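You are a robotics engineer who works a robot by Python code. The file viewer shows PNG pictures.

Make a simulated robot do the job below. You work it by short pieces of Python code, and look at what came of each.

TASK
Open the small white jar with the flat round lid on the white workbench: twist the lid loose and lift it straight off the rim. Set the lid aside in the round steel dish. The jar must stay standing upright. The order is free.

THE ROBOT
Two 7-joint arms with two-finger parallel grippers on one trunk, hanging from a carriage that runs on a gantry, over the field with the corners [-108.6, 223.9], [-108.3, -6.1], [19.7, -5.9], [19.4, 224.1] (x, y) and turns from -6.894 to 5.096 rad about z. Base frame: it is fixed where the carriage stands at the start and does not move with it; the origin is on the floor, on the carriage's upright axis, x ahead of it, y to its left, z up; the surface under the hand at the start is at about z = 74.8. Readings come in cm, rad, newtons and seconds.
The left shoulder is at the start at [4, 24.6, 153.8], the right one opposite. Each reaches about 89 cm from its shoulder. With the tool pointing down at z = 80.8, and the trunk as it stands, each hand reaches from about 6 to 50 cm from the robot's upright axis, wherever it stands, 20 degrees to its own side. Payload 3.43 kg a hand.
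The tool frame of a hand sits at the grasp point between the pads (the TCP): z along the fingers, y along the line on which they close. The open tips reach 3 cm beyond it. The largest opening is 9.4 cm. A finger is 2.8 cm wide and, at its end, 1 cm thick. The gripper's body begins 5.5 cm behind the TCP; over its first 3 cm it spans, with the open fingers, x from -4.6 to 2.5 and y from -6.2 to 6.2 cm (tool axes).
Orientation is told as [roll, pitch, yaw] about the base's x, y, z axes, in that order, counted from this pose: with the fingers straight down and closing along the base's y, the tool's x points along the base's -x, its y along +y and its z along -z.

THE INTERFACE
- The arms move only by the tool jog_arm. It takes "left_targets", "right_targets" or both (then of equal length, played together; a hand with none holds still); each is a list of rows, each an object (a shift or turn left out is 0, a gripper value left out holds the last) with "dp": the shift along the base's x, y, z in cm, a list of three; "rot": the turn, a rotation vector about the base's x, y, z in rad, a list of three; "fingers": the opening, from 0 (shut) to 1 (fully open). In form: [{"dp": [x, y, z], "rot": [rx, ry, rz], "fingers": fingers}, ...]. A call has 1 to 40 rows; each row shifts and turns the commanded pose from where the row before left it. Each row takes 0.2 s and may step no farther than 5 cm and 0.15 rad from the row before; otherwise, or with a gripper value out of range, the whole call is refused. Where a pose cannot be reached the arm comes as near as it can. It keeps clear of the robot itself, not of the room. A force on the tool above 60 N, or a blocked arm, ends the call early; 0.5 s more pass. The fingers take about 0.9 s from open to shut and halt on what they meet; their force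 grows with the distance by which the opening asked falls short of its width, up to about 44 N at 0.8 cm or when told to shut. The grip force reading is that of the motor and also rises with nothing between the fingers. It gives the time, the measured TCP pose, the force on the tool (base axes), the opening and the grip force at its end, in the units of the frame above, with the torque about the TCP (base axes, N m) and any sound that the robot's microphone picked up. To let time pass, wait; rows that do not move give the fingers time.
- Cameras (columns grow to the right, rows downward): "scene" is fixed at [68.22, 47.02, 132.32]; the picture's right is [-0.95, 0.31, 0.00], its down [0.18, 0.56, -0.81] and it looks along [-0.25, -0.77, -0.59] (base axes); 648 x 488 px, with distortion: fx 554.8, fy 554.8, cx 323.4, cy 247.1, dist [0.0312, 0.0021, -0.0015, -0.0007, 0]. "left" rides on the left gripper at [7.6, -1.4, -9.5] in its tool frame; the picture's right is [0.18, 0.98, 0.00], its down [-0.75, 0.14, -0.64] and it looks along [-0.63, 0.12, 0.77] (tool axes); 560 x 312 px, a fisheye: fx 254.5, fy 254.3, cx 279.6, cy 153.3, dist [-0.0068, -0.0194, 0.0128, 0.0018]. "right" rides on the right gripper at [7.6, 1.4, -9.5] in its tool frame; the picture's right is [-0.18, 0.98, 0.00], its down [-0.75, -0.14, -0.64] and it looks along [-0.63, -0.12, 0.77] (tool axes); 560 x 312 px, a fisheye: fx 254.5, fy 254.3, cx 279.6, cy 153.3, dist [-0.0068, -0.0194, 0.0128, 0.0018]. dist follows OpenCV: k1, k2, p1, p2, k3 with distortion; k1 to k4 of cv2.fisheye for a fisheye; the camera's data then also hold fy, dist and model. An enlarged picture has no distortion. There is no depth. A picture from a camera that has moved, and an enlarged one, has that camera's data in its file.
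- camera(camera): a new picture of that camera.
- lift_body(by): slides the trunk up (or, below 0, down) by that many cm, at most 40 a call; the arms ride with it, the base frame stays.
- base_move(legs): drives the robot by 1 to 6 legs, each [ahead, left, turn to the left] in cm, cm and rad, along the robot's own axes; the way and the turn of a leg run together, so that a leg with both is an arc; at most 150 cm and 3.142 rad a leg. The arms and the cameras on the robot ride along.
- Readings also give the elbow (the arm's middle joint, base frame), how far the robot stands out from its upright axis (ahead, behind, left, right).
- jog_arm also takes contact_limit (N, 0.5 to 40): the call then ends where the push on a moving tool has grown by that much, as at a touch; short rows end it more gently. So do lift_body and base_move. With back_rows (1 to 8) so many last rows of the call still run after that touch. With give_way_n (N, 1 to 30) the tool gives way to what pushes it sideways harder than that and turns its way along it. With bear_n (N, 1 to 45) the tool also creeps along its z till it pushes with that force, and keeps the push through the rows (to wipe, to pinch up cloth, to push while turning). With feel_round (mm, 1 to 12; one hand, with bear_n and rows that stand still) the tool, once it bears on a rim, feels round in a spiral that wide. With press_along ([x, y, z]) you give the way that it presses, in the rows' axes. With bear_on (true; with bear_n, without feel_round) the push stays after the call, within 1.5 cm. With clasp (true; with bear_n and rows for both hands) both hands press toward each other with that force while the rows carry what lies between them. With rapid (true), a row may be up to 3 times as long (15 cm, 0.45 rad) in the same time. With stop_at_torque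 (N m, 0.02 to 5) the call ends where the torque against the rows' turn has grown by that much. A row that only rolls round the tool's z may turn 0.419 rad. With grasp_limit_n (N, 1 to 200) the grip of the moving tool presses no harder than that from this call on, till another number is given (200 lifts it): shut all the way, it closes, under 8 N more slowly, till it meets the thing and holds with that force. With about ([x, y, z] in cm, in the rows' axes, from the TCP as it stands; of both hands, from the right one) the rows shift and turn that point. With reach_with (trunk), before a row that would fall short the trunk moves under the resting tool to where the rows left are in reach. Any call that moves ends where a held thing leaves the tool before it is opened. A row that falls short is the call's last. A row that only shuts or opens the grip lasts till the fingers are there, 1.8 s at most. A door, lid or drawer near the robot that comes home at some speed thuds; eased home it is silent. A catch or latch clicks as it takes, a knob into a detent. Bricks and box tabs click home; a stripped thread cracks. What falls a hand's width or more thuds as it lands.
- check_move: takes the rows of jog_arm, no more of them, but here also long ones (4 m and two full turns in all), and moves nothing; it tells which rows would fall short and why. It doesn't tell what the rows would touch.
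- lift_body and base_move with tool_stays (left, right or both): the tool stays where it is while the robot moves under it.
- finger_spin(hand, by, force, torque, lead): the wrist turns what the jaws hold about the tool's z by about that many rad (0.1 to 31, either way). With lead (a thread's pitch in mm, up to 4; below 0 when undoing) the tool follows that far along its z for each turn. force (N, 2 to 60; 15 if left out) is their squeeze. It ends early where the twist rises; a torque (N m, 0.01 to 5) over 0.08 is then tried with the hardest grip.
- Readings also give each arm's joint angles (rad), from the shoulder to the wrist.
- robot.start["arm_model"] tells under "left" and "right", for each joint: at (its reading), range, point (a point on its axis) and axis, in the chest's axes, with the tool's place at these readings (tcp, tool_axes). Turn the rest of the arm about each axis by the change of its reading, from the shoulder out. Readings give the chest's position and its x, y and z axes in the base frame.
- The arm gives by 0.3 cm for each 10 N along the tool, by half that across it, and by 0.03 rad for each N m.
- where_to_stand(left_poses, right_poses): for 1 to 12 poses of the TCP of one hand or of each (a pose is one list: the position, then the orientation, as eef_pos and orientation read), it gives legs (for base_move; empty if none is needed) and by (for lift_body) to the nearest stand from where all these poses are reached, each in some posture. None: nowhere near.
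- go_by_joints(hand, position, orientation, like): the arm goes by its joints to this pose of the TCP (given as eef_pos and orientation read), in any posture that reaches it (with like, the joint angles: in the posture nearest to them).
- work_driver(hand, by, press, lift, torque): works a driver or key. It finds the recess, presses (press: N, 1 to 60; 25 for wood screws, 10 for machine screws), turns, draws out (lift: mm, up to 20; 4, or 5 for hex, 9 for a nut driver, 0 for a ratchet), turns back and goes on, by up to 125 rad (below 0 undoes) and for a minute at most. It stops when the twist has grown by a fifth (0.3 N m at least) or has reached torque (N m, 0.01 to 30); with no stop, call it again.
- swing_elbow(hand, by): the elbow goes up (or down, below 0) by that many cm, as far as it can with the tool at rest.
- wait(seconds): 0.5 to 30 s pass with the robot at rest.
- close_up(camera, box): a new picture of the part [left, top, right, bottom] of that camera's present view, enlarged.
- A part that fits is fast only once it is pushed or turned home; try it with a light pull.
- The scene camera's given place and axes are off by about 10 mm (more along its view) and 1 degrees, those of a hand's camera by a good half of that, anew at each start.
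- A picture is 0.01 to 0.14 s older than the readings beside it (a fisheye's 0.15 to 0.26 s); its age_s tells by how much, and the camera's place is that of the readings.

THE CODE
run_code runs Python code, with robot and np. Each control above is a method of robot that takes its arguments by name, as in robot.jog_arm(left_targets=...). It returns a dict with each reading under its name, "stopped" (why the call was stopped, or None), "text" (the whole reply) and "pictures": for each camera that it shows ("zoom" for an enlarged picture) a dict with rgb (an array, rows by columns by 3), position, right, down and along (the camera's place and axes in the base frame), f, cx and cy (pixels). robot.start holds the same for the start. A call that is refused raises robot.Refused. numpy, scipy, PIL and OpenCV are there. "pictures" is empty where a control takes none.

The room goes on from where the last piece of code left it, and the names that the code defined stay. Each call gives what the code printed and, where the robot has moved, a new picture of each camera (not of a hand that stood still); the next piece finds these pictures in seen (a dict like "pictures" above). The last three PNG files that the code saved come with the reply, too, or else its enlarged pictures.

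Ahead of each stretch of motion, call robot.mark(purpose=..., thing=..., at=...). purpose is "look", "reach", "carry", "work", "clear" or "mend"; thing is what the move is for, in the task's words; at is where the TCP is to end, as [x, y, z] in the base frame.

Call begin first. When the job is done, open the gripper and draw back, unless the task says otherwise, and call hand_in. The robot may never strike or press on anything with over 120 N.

Request:
begin()

```text
The code runs in /workdir/runs/start0.
time_s: 0.0
left_eef_pos: [46.37, 1.7, 107.84]
left_orientation: [0.0, -0.001, 0.001]
left_contact_force: [0.4, 0.4, -0.3]
left_moment: [-0.01, -0.03, 0.01]
left_grip_width: 9.4
left_grasp_force: 0.0
left_joint angles: [0.239, -0.133, -0.469, 1.515, -0.031, -1.787, 0.518]
left_elbow: [14.6, 18.81, 121.65]
right_eef_pos: [50.7, -37.93, 106.7]
right_orientation: [0.0, 0.001, 0.0]
right_contact_force: [0.5, -0.2, 0.1]
right_moment: [0.01, 0.01, 0.0]
right_grip_width: 9.38
right_grasp_force: 0.1
right_joint angles: [0.278, 0.068, 0.295, 1.47, -0.084, -1.756, -0.22]
right_elbow: [16.17, -27.86, 122.28]
trunk travel left (down, up): [-69.1, 9.0]
robot x, y, heading: [0.05, 0.21, -0.0]
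stands out: [55.3, 9.4, 31.1, 44.2]
chest position: [0.16, 0.04, 153.95]
chest axes: [[1.0, 0.0, 0.0], [0.0, 1.0, 0.0], [0.0, 0.0, 1.0]]
at 0 s; pictures: scene, right, left
```

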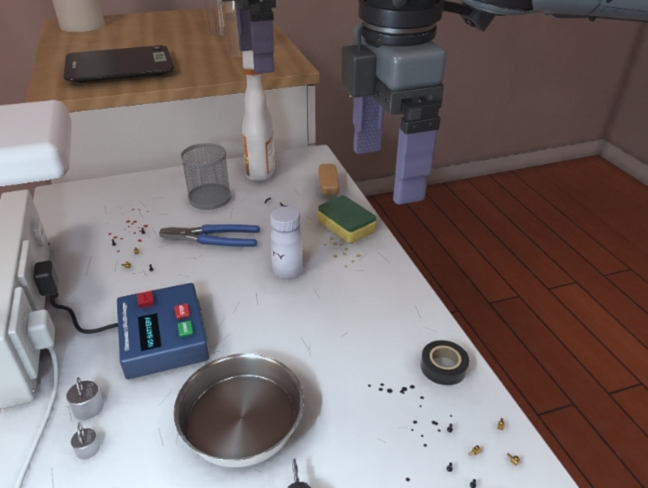

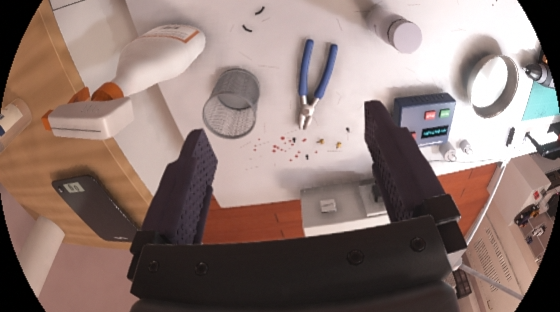

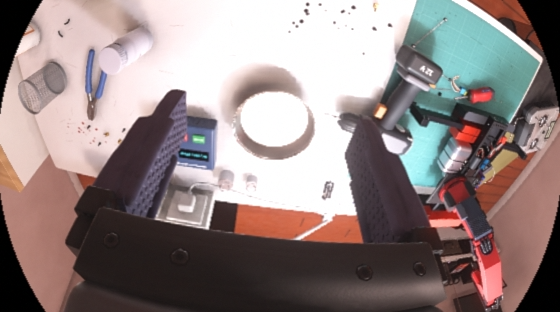

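```python
import cv2
from PIL import Image
S=robot.start
print(S.keys())
for k,p in S['pictures'].items():
    print(k,{a:(b if a!='rgb' else b.shape) for a,b in p.items()})
print(S['arm_model'])
z1=robot.close_up(camera='scene',box=[236,195,336,295])
z2=robot.close_up(camera='left',box=[85,15,165,85])
z3=robot.close_up(camera='right',box=[355,0,435,65])
for z in (z1,z2,z3):
    print({a:(b if a!='rgb' else b.shape) for a,b in z['pictures']['zoom'].items()})
```

```text
dict_keys(['stopped', 'text', 'time_s', 'left_eef_pos', 'left_orientation', 'left_contact_force', 'left_moment', 'left_grip_width', 'left_grasp_force', 'left_joint angles', 'left_elbow', 'right_eef_pos', 'right_orientation', 'right_contact_force', 'right_moment', 'right_grip_width', 'right_grasp_force', 'right_joint angles', 'right_elbow', 'trunk travel left (down, up)', 'robot x, y, heading', 'stands out', 'chest position', 'chest axes', 'pictures', 'arm_model'])
scene {'position': array([ 68.22,  47.02, 132.32]), 'right': array([-0.95  ,  0.3122,  0.    ]), 'down': array([ 0.1847,  0.5619, -0.8063]), 'along': array([-0.2518, -0.766 , -0.5915]), 'f': 554.8, 'cx': 323.4, 'cy': 247.1, 'fy': 554.8, 'dist': array([ 0.0312,  0.0021, -0.0015, -0.0007,  0.    ]), 'model': 'radial', 'age_s': 0.096, 'rgb': (488, 648, 3)}
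right {'position': array([ 42.97, -36.52, 116.17]), 'right': array([0.1853, 0.9827, 0.0027]), 'down': array([ 0.7534, -0.1438,  0.6416]), 'along': array([ 0.6309, -0.1169, -0.767 ]), 'f': 254.5, 'cx': 279.6, 'cy': 153.3, 'fy': 254.3, 'dist': array([-0.0068, -0.0194,  0.0128,  0.0018]), 'model': 'fisheye', 'age_s': 0.196, 'rgb': (312, 560, 3)}
left {'position': array([ 38.67,   0.26, 117.24]), 'right': array([-1.851e-01,  9.827e-01,  7.000e-04]), 'down': array([0.7545, 0.1416, 0.6408]), 'along': array([ 0.6296,  0.1191, -0.7677]), 'f': 254.5, 'cx': 279.6, 'cy': 153.3, 'fy': 254.3, 'dist': array([-0.0068, -0.0194,  0.0128,  0.0018]), 'model': 'fisheye', 'age_s': 0.177, 'rgb': (312, 560, 3)}
{'left': {'at': [0.23946, -0.1323, -0.47002, 1.5146, -0.03142, -1.78774, 0.51766], 'range': [[-1.15192, 2.96706], [-0.40143, 2.56563], [-2.56563, 2.56563], [0.03491, 2.51327], [-1.46608, 1.46608], [-2.00713, 2.00713], [-3.00197, 3.00197]], 'point': [[4.0, 17.32, 0.0], [4.0, 24.62, 0.0], [6.39, 23.28, -9.79], [14.63, 18.74, -31.78], [39.67, 5.51, -28.75], [46.3, 1.74, -27.06], [46.3, 1.74, -32.56]], 'axis': [[0.0, -1.0, 0.0], [0.9714, 0.0, 0.2373], [-0.2352, 0.1319, 0.963], [-0.4679, -0.8838, 0.0068], [-0.187, 0.1065, 0.9766], [-0.4949, -0.869, 0.0], [0.0001, 0.0, 1.0]], 'slides': [False, False, False, False, False, False, False], 'tcp': [46.3, 1.74, -46.06], 'tool_axes': [[-1.0, 0.0, 0.0001], [0.0, 1.0, 0.0], [-0.0001, 0.0, -1.0]]}, 'right': {'at': [0.27698, 0.06877, 0.29531, 1.46974, -0.08378, -1.7551, -0.21991], 'range': [[-1.15192, 2.96706], [-0.40143, 2.56563], [-2.56563, 2.56563], [0.03491, 2.51327], [-1.46608, 1.46608], [-2.00713, 2.00713], [-3.00197, 3.00197]], 'point': [[4.0, -17.32, 0.0], [4.0, -24.62, 0.0], [6.77, -25.32, -9.75], [16.1, -27.85, -31.63], [43.2, -36.34, -29.54],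 [50.7, -38.02, -28.11], [50.7, -38.02, -33.61]], 'axis': [[0.0, -1.0, 0.0], [-0.9619, 0.0, -0.2735], [0.2728, -0.0687, -0.9596], [-0.2978, -0.9545, -0.0164], [0.1791, -0.039, -0.9831], [-0.2183, -0.9759, -0.0011], [0.0003, 0.001, -1.0]], 'slides': [False, False, False, False, False, False, False], 'tcp': [50.71, -38.0, -47.11], 'tool_axes': [[-1.0, 0.0001, -0.0003], [0.0001, 1.0, 0.001], [0.0003, 0.001, -1.0]]}}
{'position': array([ 68.22,  47.02, 132.32]), 'right': array([-0.95  ,  0.3122,  0.    ]), 'down': array([ 0.1847,  0.5619, -0.8063]), 'along': array([-0.2518, -0.766 , -0.5915]), 'f': 2704.5, 'cx': 506.0, 'cy': 253.8, 'age_s': 0.096, 'rgb': (488, 648, 3)}
{'position': array([ 38.67,   0.26, 117.24]), 'right': array([-1.851e-01,  9.827e-01,  7.000e-04]), 'down': array([0.7545, 0.1416, 0.6408]), 'along': array([ 0.6296,  0.1191, -0.7677]), 'f': 876.8, 'cx': 996.9, 'cy': 764.8, 'age_s': 0.177, 'rgb': (560, 560, 3)}
{'position': array([ 42.97, -36.52, 116.17]), 'right': array([0.1853, 0.9827, 0.0027]), 'down': array([ 0.7534, -0.1438,  0.6416]), 'along': array([ 0.6309, -0.1169, -0.767 ]), 'f': 1079.8, 'cx': -345.3, 'cy': 928.6, 'age_s': 0.196, 'rgb': (560, 560, 3)}
at 0 s; pictures: 002_zoom.png, 003_zoom.png, 004_zoom.png
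```

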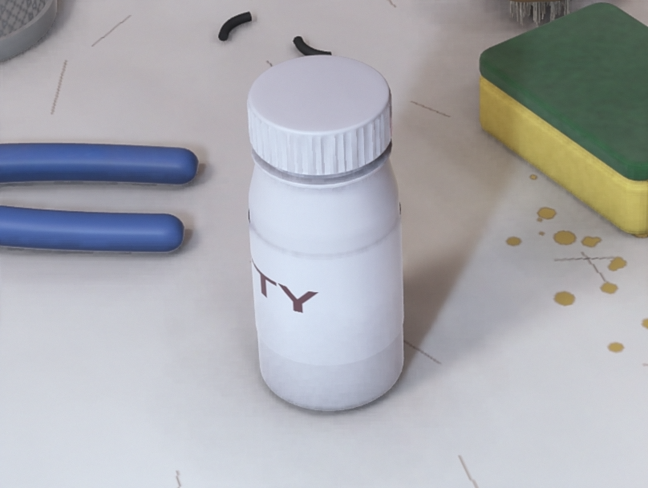

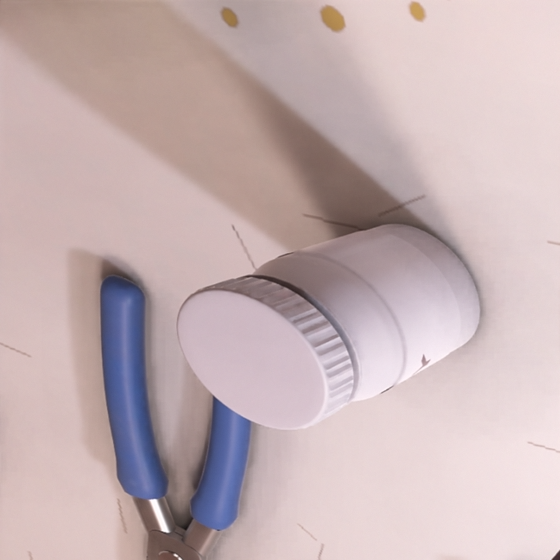

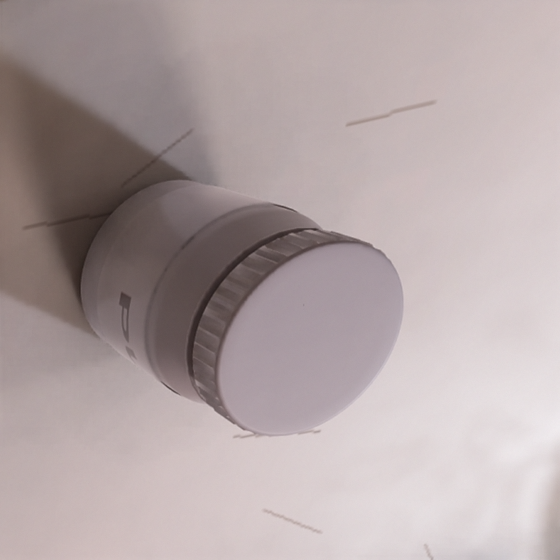

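```python
def ray(p,u,v):
    if p.get('model')=='fisheye':
        K=np.array([[p['f'],0,p['cx']],[0,p['fy'],p['cy']],[0,0,1]])
        x,y=cv2.fisheye.undistortPoints(np.array([[[u,v]]],float),K,np.array(p['dist'],float))[0,0]
    elif p.get('model')=='radial':
        K=np.array([[p['f'],0,p['cx']],[0,p['fy'],p['cy']],[0,0,1]])
        x,y=cv2.undistortPoints(np.array([[[u,v]]],float),K,np.array(p['dist'],float))[0,0]
    else:
        x,y=(u-p['cx'])/p['f'],(v-p['cy'])/p['f']
    d=np.array(p['along'])+x*np.array(p['right'])+y*np.array(p['down'])
    return np.array(p['position'],float),d/np.linalg.norm(d)
def tri(rs):
    A=np.zeros((3,3));b=np.zeros(3)
    for o,d in rs:
        M=np.eye(3)-np.outer(d,d);A+=M;b+=M@o
    x=np.linalg.solve(A,b)
    return x,[np.round((np.eye(3)-np.outer(d,d))@(x-o),2) for o,d in rs]
def onz(p,u,v,z):
    o,d=ray(p,u,v);return o+d*(z-o[2])/d[2]
def proj(p,X):
    X=np.atleast_2d(X)-np.array(p['position'])
    c=np.stack([X@np.array(p['right']),X@np.array(p['down']),X@np.array(p['along'])],1)
    if p.get('model')=='fisheye':
        K=np.array([[p['f'],0,p['cx']],[0,p['fy'],p['cy']],[0,0,1]])
        return cv2.fisheye.projectPoints(c[None].astype(float),np.zeros(3),np.zeros(3),K,np.array(p['dist'],float))[0][0]
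    if p.get('model')=='radial':
        K=np.array([[p['f'],0,p['cx']],[0,p['fy'],p['cy']],[0,0,1]])
        return cv2.projectPoints(c.astype(float),np.zeros(3),np.zeros(3),K,np.array(p['dist'],float))[0][:,0]
    return np.stack([p['cx']+p['f']*c[:,0]/c[:,2],p['cy']+p['f']*c[:,1]/c[:,2]],1)
Z1,Z2,Z3=[z['pictures']['zoom'] for z in (z1,z2,z3)]
P0=S['pictures']
print('lid',tri([ray(Z1,319,95),ray(Z2,253,359),ray(Z3,311,339)]))
print('lid hands',tri([ray(Z2,253,359),ray(Z3,311,339)]))
# scratch marks
print('scr',tri([ray(Z2,304,214),ray(Z3,110,215)]))
print('scr',tri([ray(Z2,425,195),ray(Z3,192,130)]))
for z in (83,84,85):
    print(z,onz(Z1,319,95,z),onz(Z2,253,359,z),onz(Z3,311,339,z))
    print(np.linalg.norm(onz(Z1,248,98,z)-onz(Z1,390,92,z)))
print('foot',onz(Z1,332,411,74.8),onz(Z1,260,368,74.8),onz(Z1,404,360,74.8))
z4=robot.close_up(camera='scene',box=[160,340,320,480])
z5=robot.close_up(camera='left',box=[220,65,330,175])
z6=robot.close_up(camera='right',box=[445,35,540,130])
Z4,Z5,Z6=[z['pictures']['zoom'] for z in (z4,z5,z6)]
```

```text
lid (array([ 51.53131023, -21.9495848 ,  86.71305696]), [array([-0.14, -0.04,  0.11]), array([0.32, 0.16, 0.01]), array([-0.17, -0.13, -0.12])])
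lid hands (array([ 51.38896325, -21.9577245 ,  86.9694977 ]), [array([0.25, 0.02, 0.09]), array([-0.25, -0.02, -0.09])])
scr (array([ 49.09485447, -24.26799401,  78.80394051]), [array([0.49, 0.04, 0.1 ]), array([-0.49, -0.04, -0.1 ])])
scr (array([ 48.02761102, -21.08815014,  76.04216988]), [array([0.3 , 0.03, 0.05]), array([-0.3 , -0.03, -0.05])])
83 [ 50.36855799 -27.35381549  83.        ] [ 52.7357432  -24.82618074  83.        ] [ 52.84492501 -19.90358737  83.        ]
4.752587484734765
84 [ 50.73050937 -25.84583059  84.        ] [ 52.32494463 -24.09352359  84.        ] [ 52.5472185  -20.40453439  84.        ]
4.656225208077524
85 [ 51.09246075 -24.33784569  85.        ] [ 51.91414605 -23.36086645  85.        ] [ 52.24951199 -20.90548141  85.        ]
4.559862931420292
foot [ 52.00615844 -20.86738745  74.8       ] [ 53.72941478 -23.84438328  74.8       ] [ 48.9545956  -22.73466849  74.8       ]
at 0 s; pictures: 005_zoom.png, 006_zoom.png, 007_zoom.png
```

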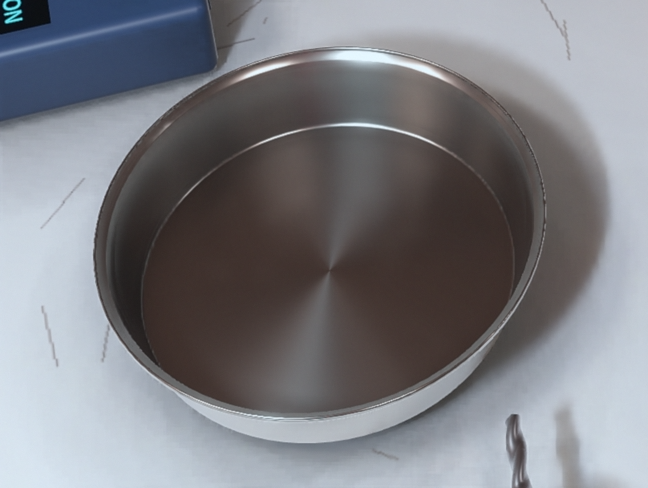

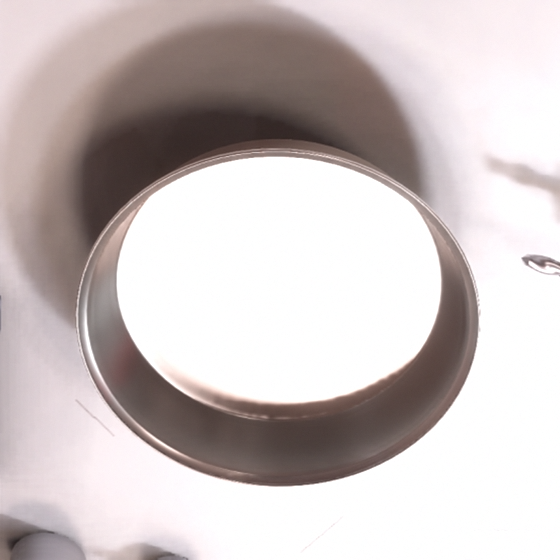

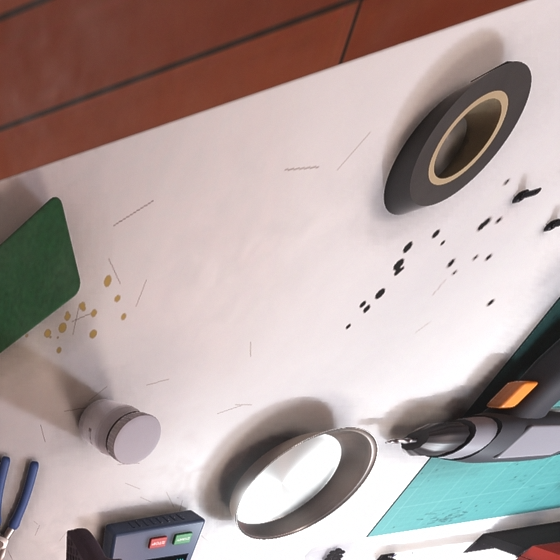

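```python
def zoom(cam,box):
    return robot.close_up(camera=cam,box=[int(b) for b in box])['pictures']['zoom']
G1=zoom('scene',[300,0,560,215])
G2=zoom('scene',[150,130,400,310])
def ortho(ps,x0,x1,y0,y1,z,s):
    xs=np.arange(x0,x1,1/s);ys=np.arange(y0,y1,1/s)
    X,Y=np.meshgrid(xs,ys,indexing='ij')
    W=np.stack([X.ravel(),Y.ravel(),np.full(X.size,z)],1)
    out=np.zeros(X.shape+(3,),np.uint8)
    for p in ps:
        uv=proj(p,W).reshape(X.shape+(2,)).astype(np.float32)
        im=cv2.remap(np.ascontiguousarray(p['rgb']),uv[...,0],uv[...,1],cv2.INTER_LINEAR)
        h,w=p['rgb'].shape[:2]
        m=(uv[...,0]>1)&(uv[...,0]<w-2)&(uv[...,1]>1)&(uv[...,1]<h-2)
        out[m]=im[m]
    return out
GL=zoom('left',[40,0,200,150]); GR=zoom('right',[230,0,430,170]); GS=zoom('scene',[90,170,400,400])
ims=[ortho(ps,34,76,-48,-8,74.8,16) for ps in ([P0['scene'],GS,G2,Z1],[P0['left'],GL,Z2],[P0['right'],GR,Z3])]
Image.fromarray(G1['rgb']).save('g1.png');Image.fromarray(G2['rgb']).save('g2.png')
Image.fromarray(np.hstack(ims)).save('ortho.png')
```

```text
at 0 s; pictures: g1.png, g2.png, ortho.png
```

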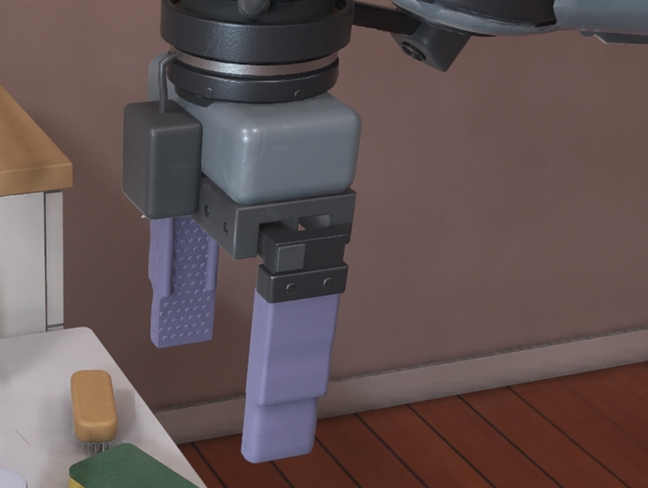

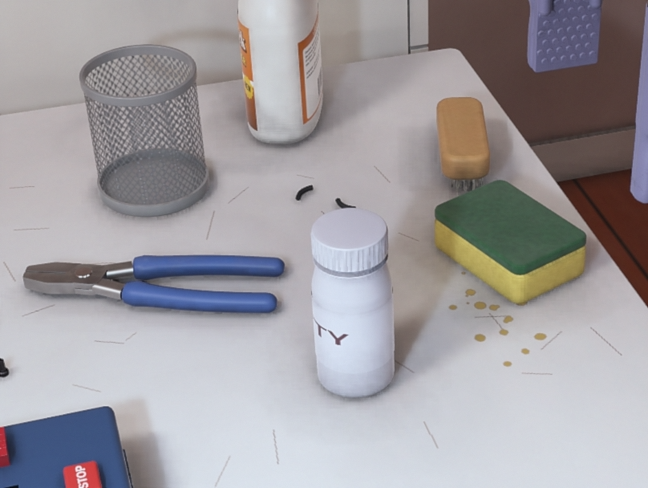

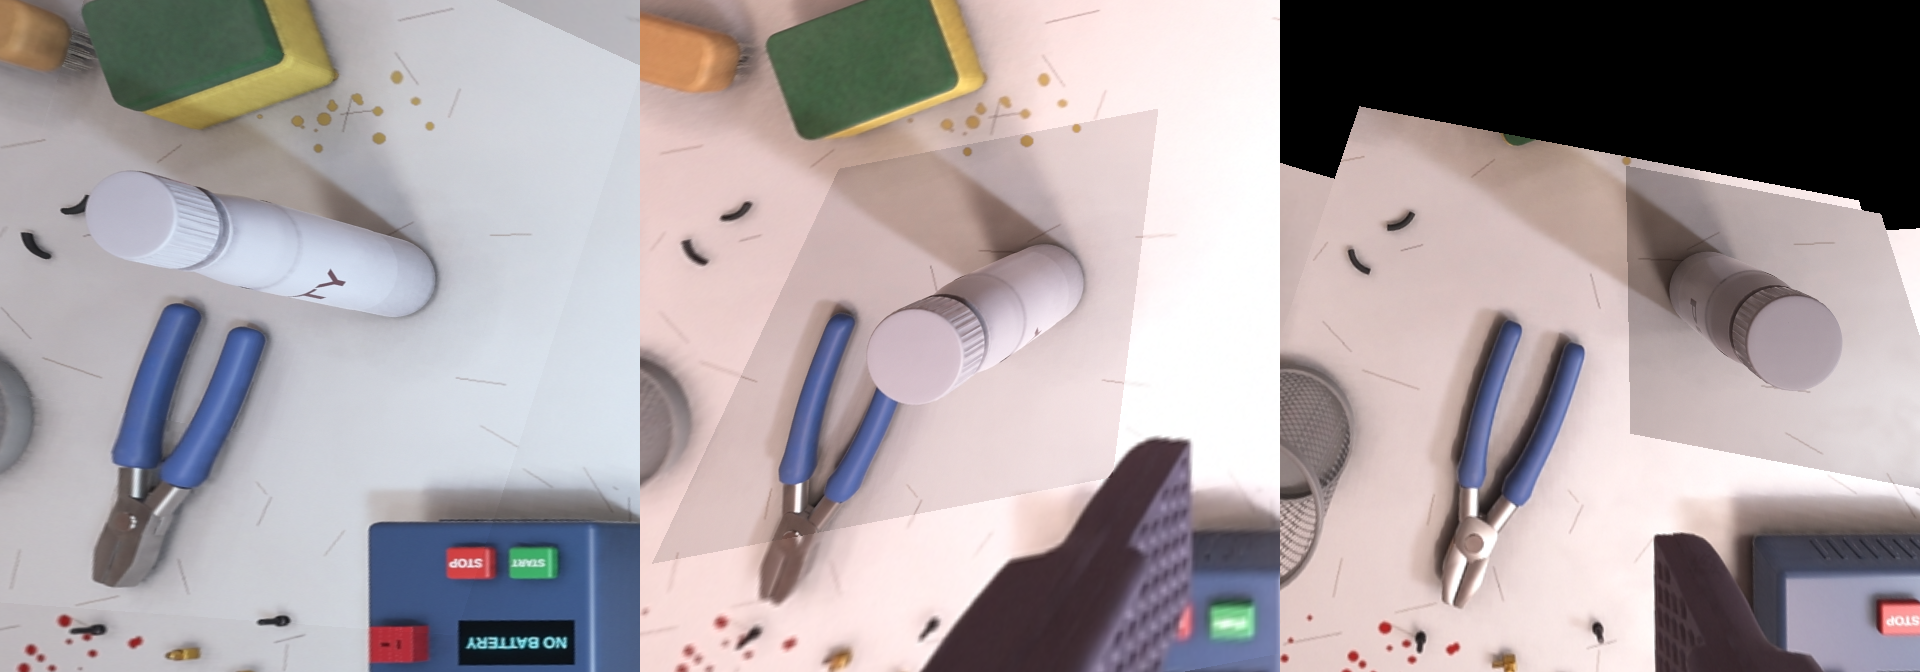

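```python
from scipy.spatial.transform import Rotation as Rot
from scipy.optimize import least_squares
AM=S['arm_model']
R0=np.diag([-1.,1,-1])
def Rof(o): return Rot.from_euler('xyz',o).as_matrix()@R0
def oof(R): return Rot.from_matrix(R@R0.T).as_euler('xyz')
def fk(h,q):
    m=AM[h];R=np.eye(3);t=np.zeros(3);pts=[]
    for i in range(7):
        p=np.array(m['point'][i]);a=np.array(m['axis'][i]);a=a/np.linalg.norm(a)
        pts.append(R@p+t)
        Ri=Rot.from_rotvec(a*(q[i]-m['at'][i])).as_matrix()
        t=R@(p-Ri@p)+t;R=R@Ri
    return R@np.array(m['tcp'])+t,R@np.array(m['tool_axes']).T,np.array(pts)
def chest(x,y,hd,z): return np.array([x,y,z]),Rot.from_euler('z',hd).as_matrix()
def ik(h,P,R,ch,q0,w=0.05):
    c,Rc=ch;Pl=Rc.T@(np.array(P)-c);Rl=Rc.T@R
    lo,hi=np.array(AM[h]['range']).T
    def f(q):
        p,r,_=fk(h,q)
        return np.r_[p-Pl,30*Rot.from_matrix(r@Rl.T).as_rotvec(),w*(q-q0),0.15*((q-(lo+hi)/2)/((hi-lo)/2))**4]
    s=least_squares(f,np.clip(q0,lo+.01,hi-.01),bounds=(lo,hi))
    p,r,pts=fk(h,s.x)
    return s.x,np.linalg.norm(s.fun[:6]),min((s.x-lo).min(),(hi-s.x).min()),pts@Rc.T+c
def side(yaw,al):
    z=np.array([np.cos(al)*np.cos(yaw),np.cos(al)*np.sin(yaw),-np.sin(al)])
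    x=np.array([np.sin(al)*np.cos(yaw),np.sin(al)*np.sin(yaw),np.cos(al)])
    return np.stack([x,np.cross(z,x),z],1)
np.set_printoptions(precision=2,suppress=True,linewidth=170)
print('dish',onz(Z4,330,269,75.2),onz(Z5,280,282,75.2))
for z in (78,79,80):
    print(z,[onz(Z4,*uv,z) for uv in [(94,260),(546,205),(345,46),(300,419)]],[onz(Z5,*uv,z) for uv in [(77,320),(480,320),(278,148),(280,486)]])
J=np.array([51.5,-22.0])
qr0=np.array(AM['right']['at']);ql0=np.array(AM['left']['at'])
for st in [(8,0,-0.35,139),(8,0,-0.35,130),(14,-4,0,135),(10,-4,-0.25,135),(4,0,-0.4,130)]:
    ch=chest(*st);print('stand',st)
    for P in ([*J,87.5],[64,4,78]):
        q,e,m,pts=ik('left',P,R0,ch,ql0);print('  L',q,round(e,2),round(m,2),pts[3])
    for yaw in (0,0.35,0.7):
        for s7 in (-2.4,2.4):
            q0=qr0.copy();q0[5]=0;q0[6]=s7
            q,e,m,pts=ik('right',[*J,80],side(yaw,0.26),ch,q0)
            if e<0.3: print('  R',yaw,q,round(e,2),round(m,2),pts[3],pts[4])
```

```text
dish [64.4   3.39 75.2 ] [64.57  4.18 75.2 ]
78 [array([72.04,  2.7 , 78.  ]), array([56.98,  5.26, 78.  ]), array([62.05, -4.16, 78.  ]), array([66.59, 10.74, 78.  ])] [array([65.96, -3.46, 78.  ]), array([63.1 , 11.77, 78.  ]), array([57.51,  2.91, 78.  ]), array([72.9 ,  5.68, 78.  ])]
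79 [array([71.97,  3.52, 79.  ]), array([57.18,  6.03, 79.  ]), array([62.16, -3.22, 79.  ]), array([66.62, 11.4 , 79.  ])] [array([65.27, -3.36, 79.  ]), array([62.48, 11.48, 79.  ]), array([57.03,  2.85, 79.  ]), array([72.03,  5.54, 79.  ])]
80 [array([71.9 ,  4.34, 80.  ]), array([57.39,  6.8 , 80.  ]), array([62.28, -2.27, 80.  ]), array([66.65, 12.07, 80.  ])] [array([64.57, -3.27, 80.  ]), array([61.86, 11.18, 80.  ]), array([56.55,  2.78, 80.  ]), array([71.16,  5.41, 80.  ])]
stand (8, 0, -0.35, 139)
  L [ 0.39 -0.24 -0.54  1.1  -0.11 -1.56  1.05] 0.0 0.16 [ 30.78   7.5  109.98]
  L [ 0.3   0.05 -0.06  1.07 -0.29 -1.35  0.68] 0.0 0.45 [ 32.85  18.62 107.57]
  R 0 [ 0.21  0.28 -1.23  1.08  0.7   0.03 -2.46] 0.0 0.54 [  8.5  -33.5  106.61] [ 25.64 -21.83  87.09]
  R 0 [-0.14 -0.23  0.06  1.15 -0.36  0.19  2.72] 0.0 0.17 [  4.51 -16.85 105.87] [ 26.09 -22.6   88.2 ]
  R 0.35 [ 0.31  0.42 -1.29  1.1   0.41  0.25 -2.44] 0.0 0.57 [  9.55 -38.5  108.63] [ 27.3  -29.46  88.28]
  R 0.35 [-0.   -0.14  0.2   1.01 -0.8   0.04  2.61] 0.0 0.26 [  7.48 -21.65 105.36] [ 27.27 -30.99  87.14]
  R 0.7 [ 0.48  0.45 -1.42  0.98  0.19  0.54 -2.42] 0.0 0.59 [ 13.51 -40.94 111.02] [ 31.37 -35.43  89.53]
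  R 0.7 [ 0.25  0.02  0.14  0.65 -1.1   0.01  2.52] 0.0 0.36 [ 13.69 -29.48 106.99] [ 31.73 -38.72  86.98]
stand (8, 0, -0.35, 130)
  L [ 0.42 -0.23 -0.64  1.33  0.31 -1.81  0.73] 0.0 0.17 [ 31.36   7.34 101.27]
  L [ 0.24 -0.01 -0.03  1.4  -0.   -1.63  0.39] 0.0 0.37 [30.4  17.61 97.81]
  R 0 [ 0.23  0.47 -1.27  1.51  0.71 -0.22 -2.56] 0.0 0.44 [  6.71 -39.19  99.51] [ 25.4  -22.91  85.48]
  R 0 [-0.28 -0.2  -0.08  1.56 -0.25 -0.05  2.85] 0.0 0.15 [ -0.15 -15.76  97.31] [ 25.51 -21.89  86.57]
  R 0.35 [ 0.29  0.6  -1.2   1.52  0.32  0.02 -2.5 ] 0.0 0.5 [  6.46 -43.45 101.92] [ 27.15 -30.76  87.04]
  R 0.35 [-0.15 -0.16  0.13  1.47 -0.77 -0.17  2.84] 0.0 0.17 [  3.1  -19.05  96.42] [ 26.82 -30.58  85.68]
  R 0.7 [ 0.45  0.65 -1.26  1.41  0.02  0.32 -2.48] 0.0 0.52 [  9.67 -46.23 104.61] [ 31.37 -36.97  88.66]
  R 0.7 [ 0.06 -0.02  0.16  1.24 -1.14 -0.18  2.87] 0.0 0.13 [  8.05 -26.05  96.35] [ 31.26 -38.54  85.59]
stand (14, -4, 0, 135)
  L [ 0.3  -0.36 -0.86  1.2   0.04 -1.67  0.87] 0.0 0.04 [ 29.07   6.48 106.1 ]
  L [ 0.32 -0.07 -0.32  1.14 -0.36 -1.46  0.67] 0.0 0.34 [ 31.45  17.4  103.91]
  R 0 [-0.21  0.45 -0.97  1.53  0.95 -0.02 -2.66] 0.0 0.34 [ 13.   -41.15 103.77] [ 25.55 -22.06  86.77]
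  R 0 [-0.56 -0.22  0.06  1.62 -0.12  0.24  2.91] 0.0 0.09 [  3.21 -21.23 105.27] [ 26.26 -22.41  88.58]
  R 0.35 [-0.13  0.68 -1.06  1.58  0.71  0.1  -2.55] 0.0 0.45 [ 15.85 -47.8  106.99] [ 27.19 -30.41  87.5 ]
  R 0.35 [-0.48 -0.17  0.28  1.59 -0.65  0.12  2.83] 0.0 0.17 [  5.16 -23.85 103.86] [ 27.53 -31.05  87.77]
  R 0.7 [-0.02  0.82 -1.1   1.55  0.42  0.31 -2.52] 0.0 0.48 [ 18.97 -51.49 109.83] [ 31.43 -37.06  88.69]
  R 0.7 [-0.34 -0.02  0.36  1.46 -1.04  0.05  2.81] 0.0 0.19 [  9.53 -29.01 102.06] [ 31.83 -38.71  87.25]
stand (10, -4, -0.25, 135)
  L [ 0.31 -0.22 -0.68  1.33  0.19 -1.71  0.77] 0.0 0.18 [ 29.53   6.65 104.72]
  L [ 0.24  0.01 -0.05  1.26 -0.26 -1.49  0.56] 0.0 0.41 [ 30.58  16.24 102.78]
  R 0 [ 0.12  0.38 -1.24  1.36  0.83 -0.11 -2.57] 0.0 0.43 [  9.94 -39.61 102.8 ] [ 25.44 -22.47  86.16]
  R 0 [-0.34 -0.22 -0.07  1.45 -0.19  0.14  2.82] 0.0 0.18 [  1.84 -19.55 102.82] [ 25.93 -22.33  87.88]
  R 0.35 [ 0.2   0.55 -1.25  1.41  0.51  0.07 -2.51] 0.0 0.49 [ 10.69 -45.22 105.32] [ 27.17 -30.5   87.35]
  R 0.35 [-0.24 -0.16  0.12  1.39 -0.68 -0.    2.76] 0.0 0.24 [  4.18 -22.87 101.7 ] [ 27.14 -30.87  86.88]
  R 0.7 [ 0.35  0.63 -1.31  1.35  0.21  0.33 -2.49] 0.0 0.51 [ 13.73 -48.47 107.85] [ 31.39 -36.91  88.74]
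  R 0.7 [-0.05 -0.03  0.18  1.2  -1.06 -0.08  2.74] 0.0 0.26 [  9.12 -28.65 101.01] [ 31.42 -38.58  86.35]
stand (4, 0, -0.4, 130)
  L [ 0.47 -0.22 -0.53  1.27  0.28 -1.79  0.69] 0.0 0.18 [ 29.6    6.25 102.  ]
  L [ 0.32  0.02  0.06  1.29 -0.08 -1.61  0.41] 0.0 0.4 [30.05 16.54 98.8 ]
  R 0 [ 0.35  0.37 -1.3   1.37  0.63 -0.22 -2.5 ] 0.0 0.5 [  5.34 -37.55  99.55] [ 25.41 -23.01  85.53]
  R 0 [-0.15 -0.23 -0.12  1.41 -0.23 -0.06  2.83] 0.0 0.17 [ -0.38 -16.23  96.97] [ 25.49 -21.86  86.5 ]
  R 0.35 [ 0.41  0.49 -1.24  1.37  0.25  0.04 -2.46] 0.0 0.54 [  5.26 -41.64 101.66] [ 27.15 -30.65  87.15]
  R 0.35 [-0.01 -0.18  0.09  1.31 -0.74 -0.18  2.8 ] 0.0 0.2 [  2.8  -19.82  96.6 ] [ 26.79 -30.5   85.58]
  R 0.7 [ 0.58  0.52 -1.33  1.24 -0.02  0.36 -2.44] 0.0 0.56 [  8.8  -44.13 104.56] [ 31.31 -36.65  88.82]
  R 0.7 [ 0.22 -0.07  0.15  1.02 -1.13 -0.22  2.78] 0.0 0.22 [  8.36 -26.48  97.64] [ 31.11 -38.37  85.31]
at 0 s; pictures: none, as the robot has not moved
```

```python
VIEWS=[]
def state(r): return {h:(np.array(r[h+'_eef_pos']),Rof(r[h+'_orientation'])) for h in('left','right')}
def zoom_at(cam,p,X,half):
    u,v=proj(p,X)[0];h,w=p['rgb'].shape[:2]
    l=min(max(u-half,0),w-2*half);t=min(max(v-half,0),h-2*half)
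    return zoom(cam,[l,t,l+2*half,t+2*half])
print(onz(P0['scene'],400,400,74.8),onz(P0['scene'],128,225,74.8))
FEAT={'yellow':[41.5,-25,74.8],'black':[46,9,74.8],'red':[74,-42,74.8]}
V0={c:{k:zoom_at(c,P0[c],X,45) for k,X in FEAT.items()} for c in('scene','left')}
V0['right']={'red':zoom_at('right',P0['right'],FEAT['red'],45)}
sp=zoom('scene',[200,0,320,120])
print('spray head',tri([ray(P0['scene'],249,68),ray(P0['right'],107,92)]))
Image.fromarray(np.hstack([V0['left'][k]['rgb'] for k in FEAT])).save('a.png')
Image.fromarray(np.hstack([V0['scene'][k]['rgb'] for k in FEAT])).save('b.png')
Image.fromarray(sp['rgb']).save('c.png')
YAW,AL=0.3,0.22
RS=side(YAW,AL);print(oof(RS))
ch=chest(7.8,-1.6,-0.4,141)
pre=np.array([*J,80])-9*RS[:,2]
qa,e,m,pts=ik('right',S['right_eef_pos'],R0,ch,qr0);print(qa,e,m)
qb,e,m,pts=ik('right',pre,RS,ch,np.array([0.31,0.42,-1.29,1.1,0.41,0.25,-2.44]));print(pre,qb,e,m)
print(ik('right',[*J,80],RS,ch,qb)[:3])
for t in np.linspace(0,1,9):
    p,r,pts=fk('right',qa+(qb-qa)*t);p=ch[1]@p+ch[0];r=ch[1]@r
    print(p,'cam',p+r@[7.6,1.4,-9.5],'wrist',ch[1]@pts[5]+ch[0],'j5',ch[1]@pts[4]+ch[0])
print(robot.where_to_stand(left_poses=[[*J,87.5,0,0,0],[64.5,4,78,0,0,0]],right_poses=[[*J,80,*oof(RS)],[*J,80,*oof(RS)]])['text'])
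```

```text
[44.75  6.83 74.8 ] [ 75.82 -45.23  74.8 ]
spray head (array([ 48.6 , -54.4 ,  97.68]), [array([-0.65,  0.26, -0.41]), array([ 0.65, -0.26,  0.41])])
[ 0.    1.35 -2.84]
[ 0.41 -0.06 -0.14  1.62  0.   -2.01 -0.24] 1.4204616982440827 2.2319923687064147e-12
[ 43.11 -24.6   81.96] [ 0.32  0.52 -1.58  1.2   0.72  0.21 -2.31] 0.00021518618288799056 0.6892844968122493
(array([ 0.43,  0.25, -1.62,  0.82,  0.7 ,  0.23, -2.16]), np.float64(0.00016134888200347139), np.float64(0.6488243575338284))
[ 51.2  -38.05 105.78] cam [ 43.31 -36.58 115.03] wrist [ 50.6  -37.91 124.77] j5 [ 43.83 -36.23 121.25]
[ 55.28 -36.92 102.95] cam [ 45.83 -36.83 110.74] wrist [ 51.39 -34.34 121.36] j5 [ 44.23 -33.26 118.42]
[ 58.23 -35.59  99.92] cam [ 48.19 -37.21 106.73] wrist [ 51.1  -31.14 116.96] j5 [ 43.63 -30.62 114.71]
[ 59.88 -34.07  96.75] cam [ 50.05 -37.36 103.27] wrist [ 49.65 -28.57 111.79] j5 [ 41.97 -28.52 110.34]
[ 60.05 -32.37  93.53] cam [ 51.   -36.88 100.43] wrist [ 46.99 -26.84 106.17] j5 [ 39.2  -27.16 105.56]
[ 58.6  -30.48  90.34] cam [ 50.54 -35.53  98.05] wrist [ 43.12 -26.08 100.43] j5 [ 35.33 -26.69 100.69]
[ 55.38 -28.45  87.25] cam [ 48.18 -33.31  95.89] wrist [ 38.13 -26.38  94.95] j5 [ 30.44 -27.19  96.06]
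[ 50.24 -26.41  84.4 ] cam [ 43.49 -30.62  93.71] wrist [ 32.16 -27.73  90.07] j5 [ 24.64 -28.66  92.01]
[ 43.11 -24.6   81.96] cam [ 36.25 -28.18  91.45] wrist [ 25.39 -30.06  86.11] j5 [ 18.13 -31.08  88.84]
legs: [[7.37, -5.89, 0.0], [0.0, 0.0, -0.262]]
by: -30.0
at 0 s; pictures: scene, a.png, b.png, c.png
```

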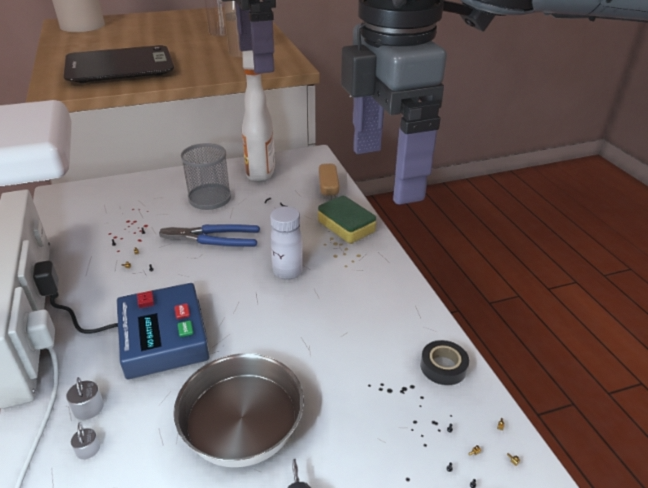

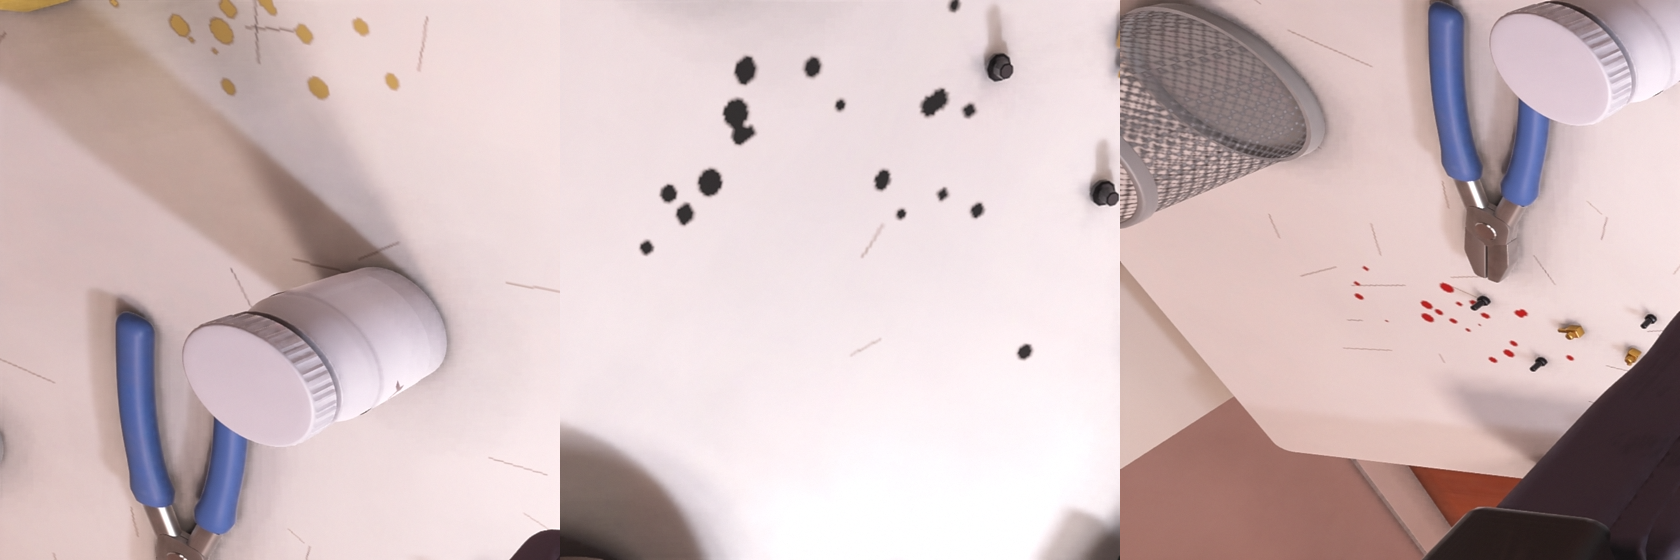

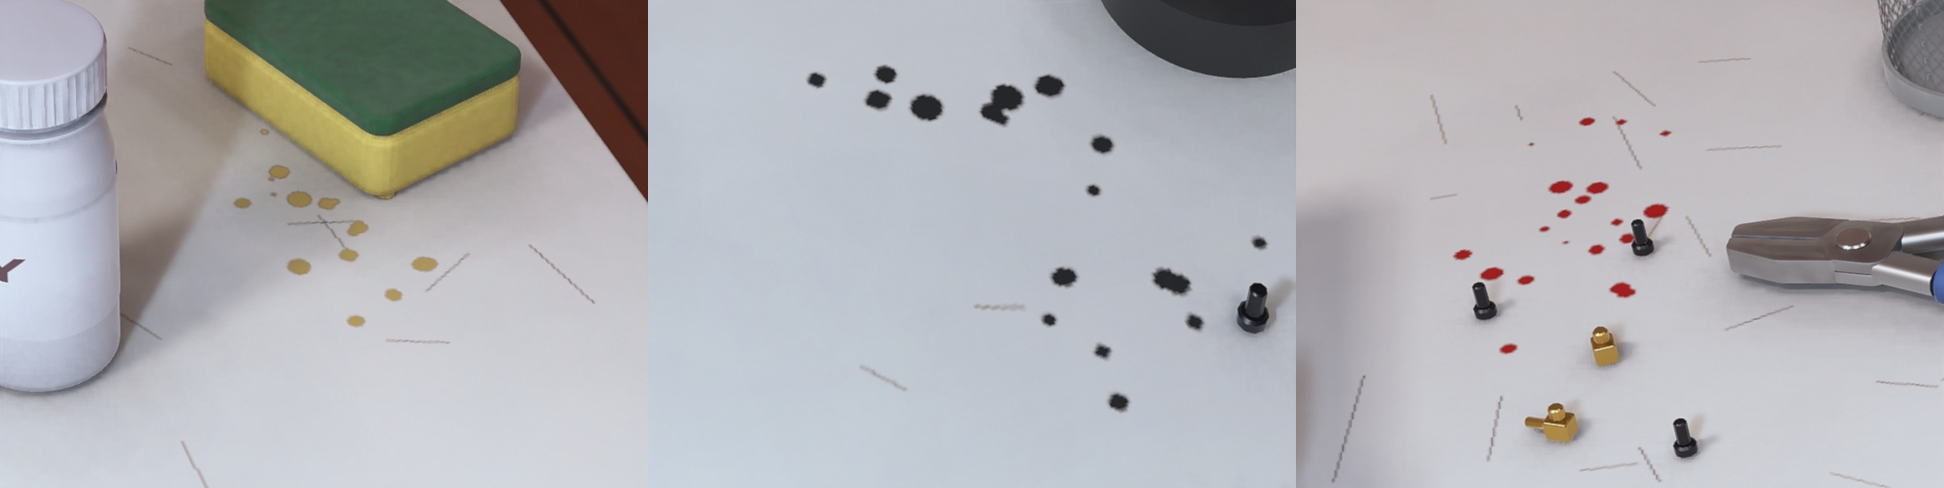

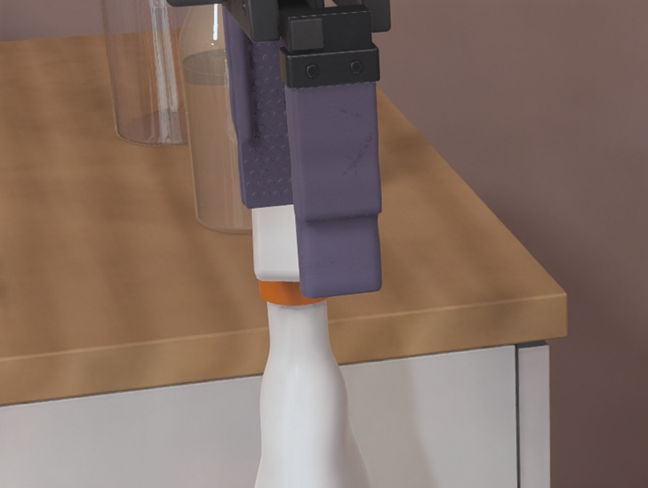

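```python
robot.mark(purpose='reach',thing='small white jar',at=[51.2,-18.1,107.8])
r=robot.base_move(legs=[[8,0,-0.4]],tool_stays='right')
print(r['text']);r1=r
```

```text
time_s: 3.7
left_eef_pos: [51.02, -18.06, 107.74]
left_orientation: [0.0, 0.0, -0.402]
left_contact_force: [0.3, 0.2, 0.1]
left_moment: [0.0, 0.0, 0.02]
left_grip_width: 9.4
left_grasp_force: 0.1
left_joint angles: [0.239, -0.133, -0.469, 1.515, -0.031, -1.787, 0.518]
left_elbow: [28.85, 9.93, 122.22]
right_eef_pos: [50.65, -38.14, 106.7]
right_orientation: [-0.003, -0.001, -0.005]
right_contact_force: [-0.3, 0.4, 0.1]
right_moment: [0.0, 0.02, -0.02]
right_grip_width: 9.38
right_grasp_force: 0.1
right_joint angles: [0.333, -0.058, -0.113, 1.395, -0.131, -1.733, -0.141]
right_elbow: [15.65, -28.87, 122.65]
trunk travel left (down, up): [-69.1, 9.0]
robot x, y, heading: [7.93, -1.37, -0.4]
stands out: [58.6, 9.4, 31.1, 30.7]
chest position: [7.84, -1.56, 153.81]
chest axes: [[0.92, -0.3919, 0.0001], [0.3919, 0.92, -0.0001], [-0.0001, 0.0001, 1.0]]
at 4 s; pictures: scene, left
```

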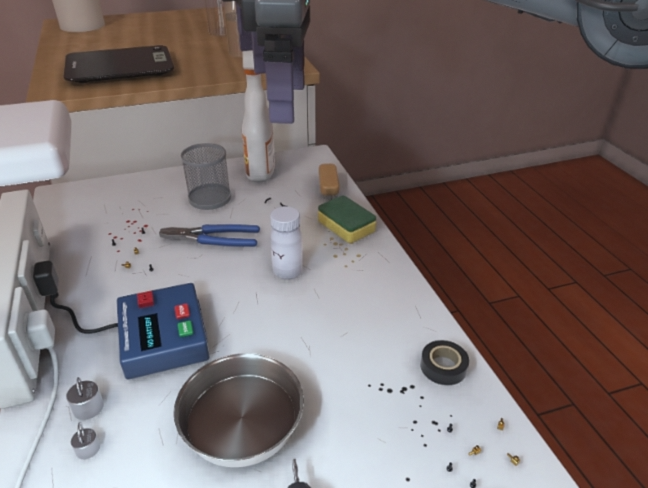

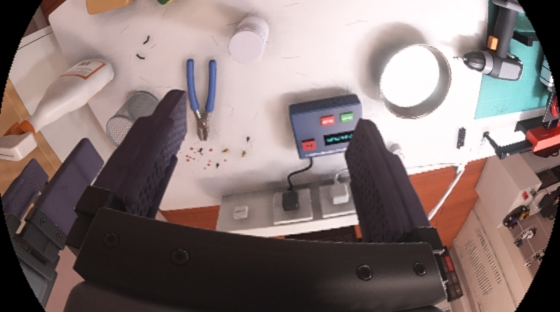

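```python
P1=dict(seen)
V1={'left':{k:zoom_at('left',P1['left'],X,45) for k,X in FEAT.items() if k!='black'}}
V1['left']['lid']=zoom_at('left',P1['left'],[*J,85],35)
Image.fromarray(np.hstack([v['rgb'] for v in V1['left'].values()])).save('a.png')
def rows_from(poses,P,R,fingers=None):
    rows=[]
    for i,(p,Rn) in enumerate(poses):
        row={'dp':[float(a) for a in (p-P)],'rot':[float(a) for a in Rot.from_matrix(Rn@R.T).as_rotvec()]}
        if fingers is not None: row['fingers']=float(fingers[i] if hasattr(fingers,'__len__') else fingers)
        rows.append(row);P,R=p,Rn
    return rows
def ease(n,k=3):
    w=np.minimum(np.minimum(np.arange(1,n+1),np.arange(n,0,-1)),k).astype(float)
    return np.cumsum(w)/w.sum()
Rz=lambda a:Rot.from_euler('z',a).as_matrix()
st=state(r1)
DROP=16
ax=np.array([np.sin(YAW),-np.cos(YAW),0])
pre=np.array([*J,80])-10*RS[:,2]
def rpath(psi,n):
    out=[]
    for t in ease(n):
        p=st['right'][0]+(pre+[0,0,DROP]-st['right'][0])*np.array([t,t**1.6,t])
        out.append((p,Rot.from_rotvec(ax*(np.pi/2-AL)*t).as_matrix()@Rz(psi*t)@R0))
    return out
def lpath(n):
    return [(st['left'][0]+(np.array([*J,93.5+DROP])-st['left'][0])*t,Rz(-0.402-2.95*t)@R0) for t in ease(n)]
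hp=np.array([[x,y,z] for x in(-1.4,1.4) for y in(-6.2,6.2) for z in(3,0,-3,-6,-8.5)]+[[x,y,z] for x in(-5,3) for y in(-3,3) for z in (-6.5,-11)]+[[9,y,z] for y in(-3,3) for z in(-9,-13)]+[[x,y,z] for x in(-4,4) for y in(-4,4) for z in(-15,-21)])
for psi in (YAW+np.pi,YAW-np.pi):
    n=29
    rp=rpath(psi,n);lp=lpath(n)
    print('psi',psi,np.abs(rp[-1][1]-RS).max())
    rr=rows_from(rp,*st['right']);lr=rows_from(lp,*st['left'])
    print('max rot',max(np.linalg.norm(a['rot']) for a in rr))
    dm=[];ym=[]
    for (p,R),(q,Q) in zip(rp,lp):
        a=p+hp@R.T;b=q+hp@Q.T
        dm.append(np.linalg.norm(a[:,None]-b[None],axis=2).min());ym.append(np.linalg.norm(a-[48,-52,102],axis=1).min())
    print('hands',min(dm),'spray',min(ym))
    print(robot.check_move(left_targets=lr,right_targets=rr)['text'])
    q=np.array(r1['right_joint angles']);ch=chest(7.84,-1.56,-0.402,153.9)
    for i,(p,R) in enumerate(rp):
        q,e,m,pts=ik('right',p,R,ch,q,w=0.5)
        if i%4==0:print('  ',q,round(e,2),round(m,2))
```

```text
psi 3.441592653589793 3.3306690738754696e-16
max rot 0.13692056816773246
hands 4.822647219148082 spray 7.92315731668088
left hand would fall short: row 6, 7, 8, 9, 10, 11, 12, 13, 14, 15, 16, 17, 18, 19, 20, 21, 22, 23, 24, 25, 26, 27, 28 (row 6: the arm would meet the robot's body; short by 0.1 cm and 0.07 rad; another posture of the arm reaches the last pose; with reach_with the robot looks for a place from which the rows are in reach)
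   [ 0.32 -0.06 -0.09  1.41 -0.15 -1.72 -0.18] 0.0 0.29
   [ 0.2  -0.13  0.07  1.52 -0.42 -1.57 -0.55] 0.0 0.28
   [ 0.1  -0.14  0.18  1.59 -0.75 -1.35 -0.85] 0.0 0.26
   [-0.01  0.03  0.06  1.64 -0.85 -0.99 -1.12] 0.0 0.43
   [-0.12  0.19 -0.1   1.67 -0.68 -0.63 -1.59] 0.0 0.59
   [-0.2   0.29 -0.25  1.64 -0.47 -0.29 -2.12] 0.0 0.69
   [-0.21  0.36 -0.43  1.56 -0.26  0.04 -2.62] 0.0 0.38
   [-0.17  0.42 -0.64  1.45 -0.04  0.29 -2.93] 0.0 0.07
psi -2.8415926535897933 2.220446049250313e-16
max rot 0.11652027817962236
hands 6.165096765533035 spray 7.951385937899059
left hand would fall short: row 6, 7, 8, 9, 10, 11, 12, 13, 14, 15, 16, 17, 18, 19, 20, 21, 22, 23, 24, 25, 26, 27, 28 (row 6: the arm would meet the robot's body; short by 0.1 cm and 0.07 rad; another posture of the arm reaches the last pose; with reach_with the robot looks for a place from which the rows are in reach)
   [ 0.32 -0.06 -0.1   1.41 -0.12 -1.72 -0.13] 0.0 0.29
   [ 0.19 -0.13 -0.02  1.54  0.03 -1.57  0.02] 0.0 0.27
   [ 0.07 -0.32  0.17  1.64  0.09 -1.4   0.15] 0.0 0.08
   [-0.   -0.4   0.41  1.67 -0.55 -1.21  0.92] 0.01 0.0
   [-0.08 -0.39  0.48  1.64 -0.84 -0.95  1.5 ] 0.0 0.01
   [-0.16 -0.34  0.46  1.58 -0.94 -0.63  1.96] 0.0 0.06
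   [-0.22 -0.3   0.44  1.46 -0.99 -0.32  2.33] 0.0 0.1
   [-0.23 -0.26  0.41  1.32 -1.03 -0.08  2.57] 0.0 0.14
at 4 s; pictures: scene, a.png
```

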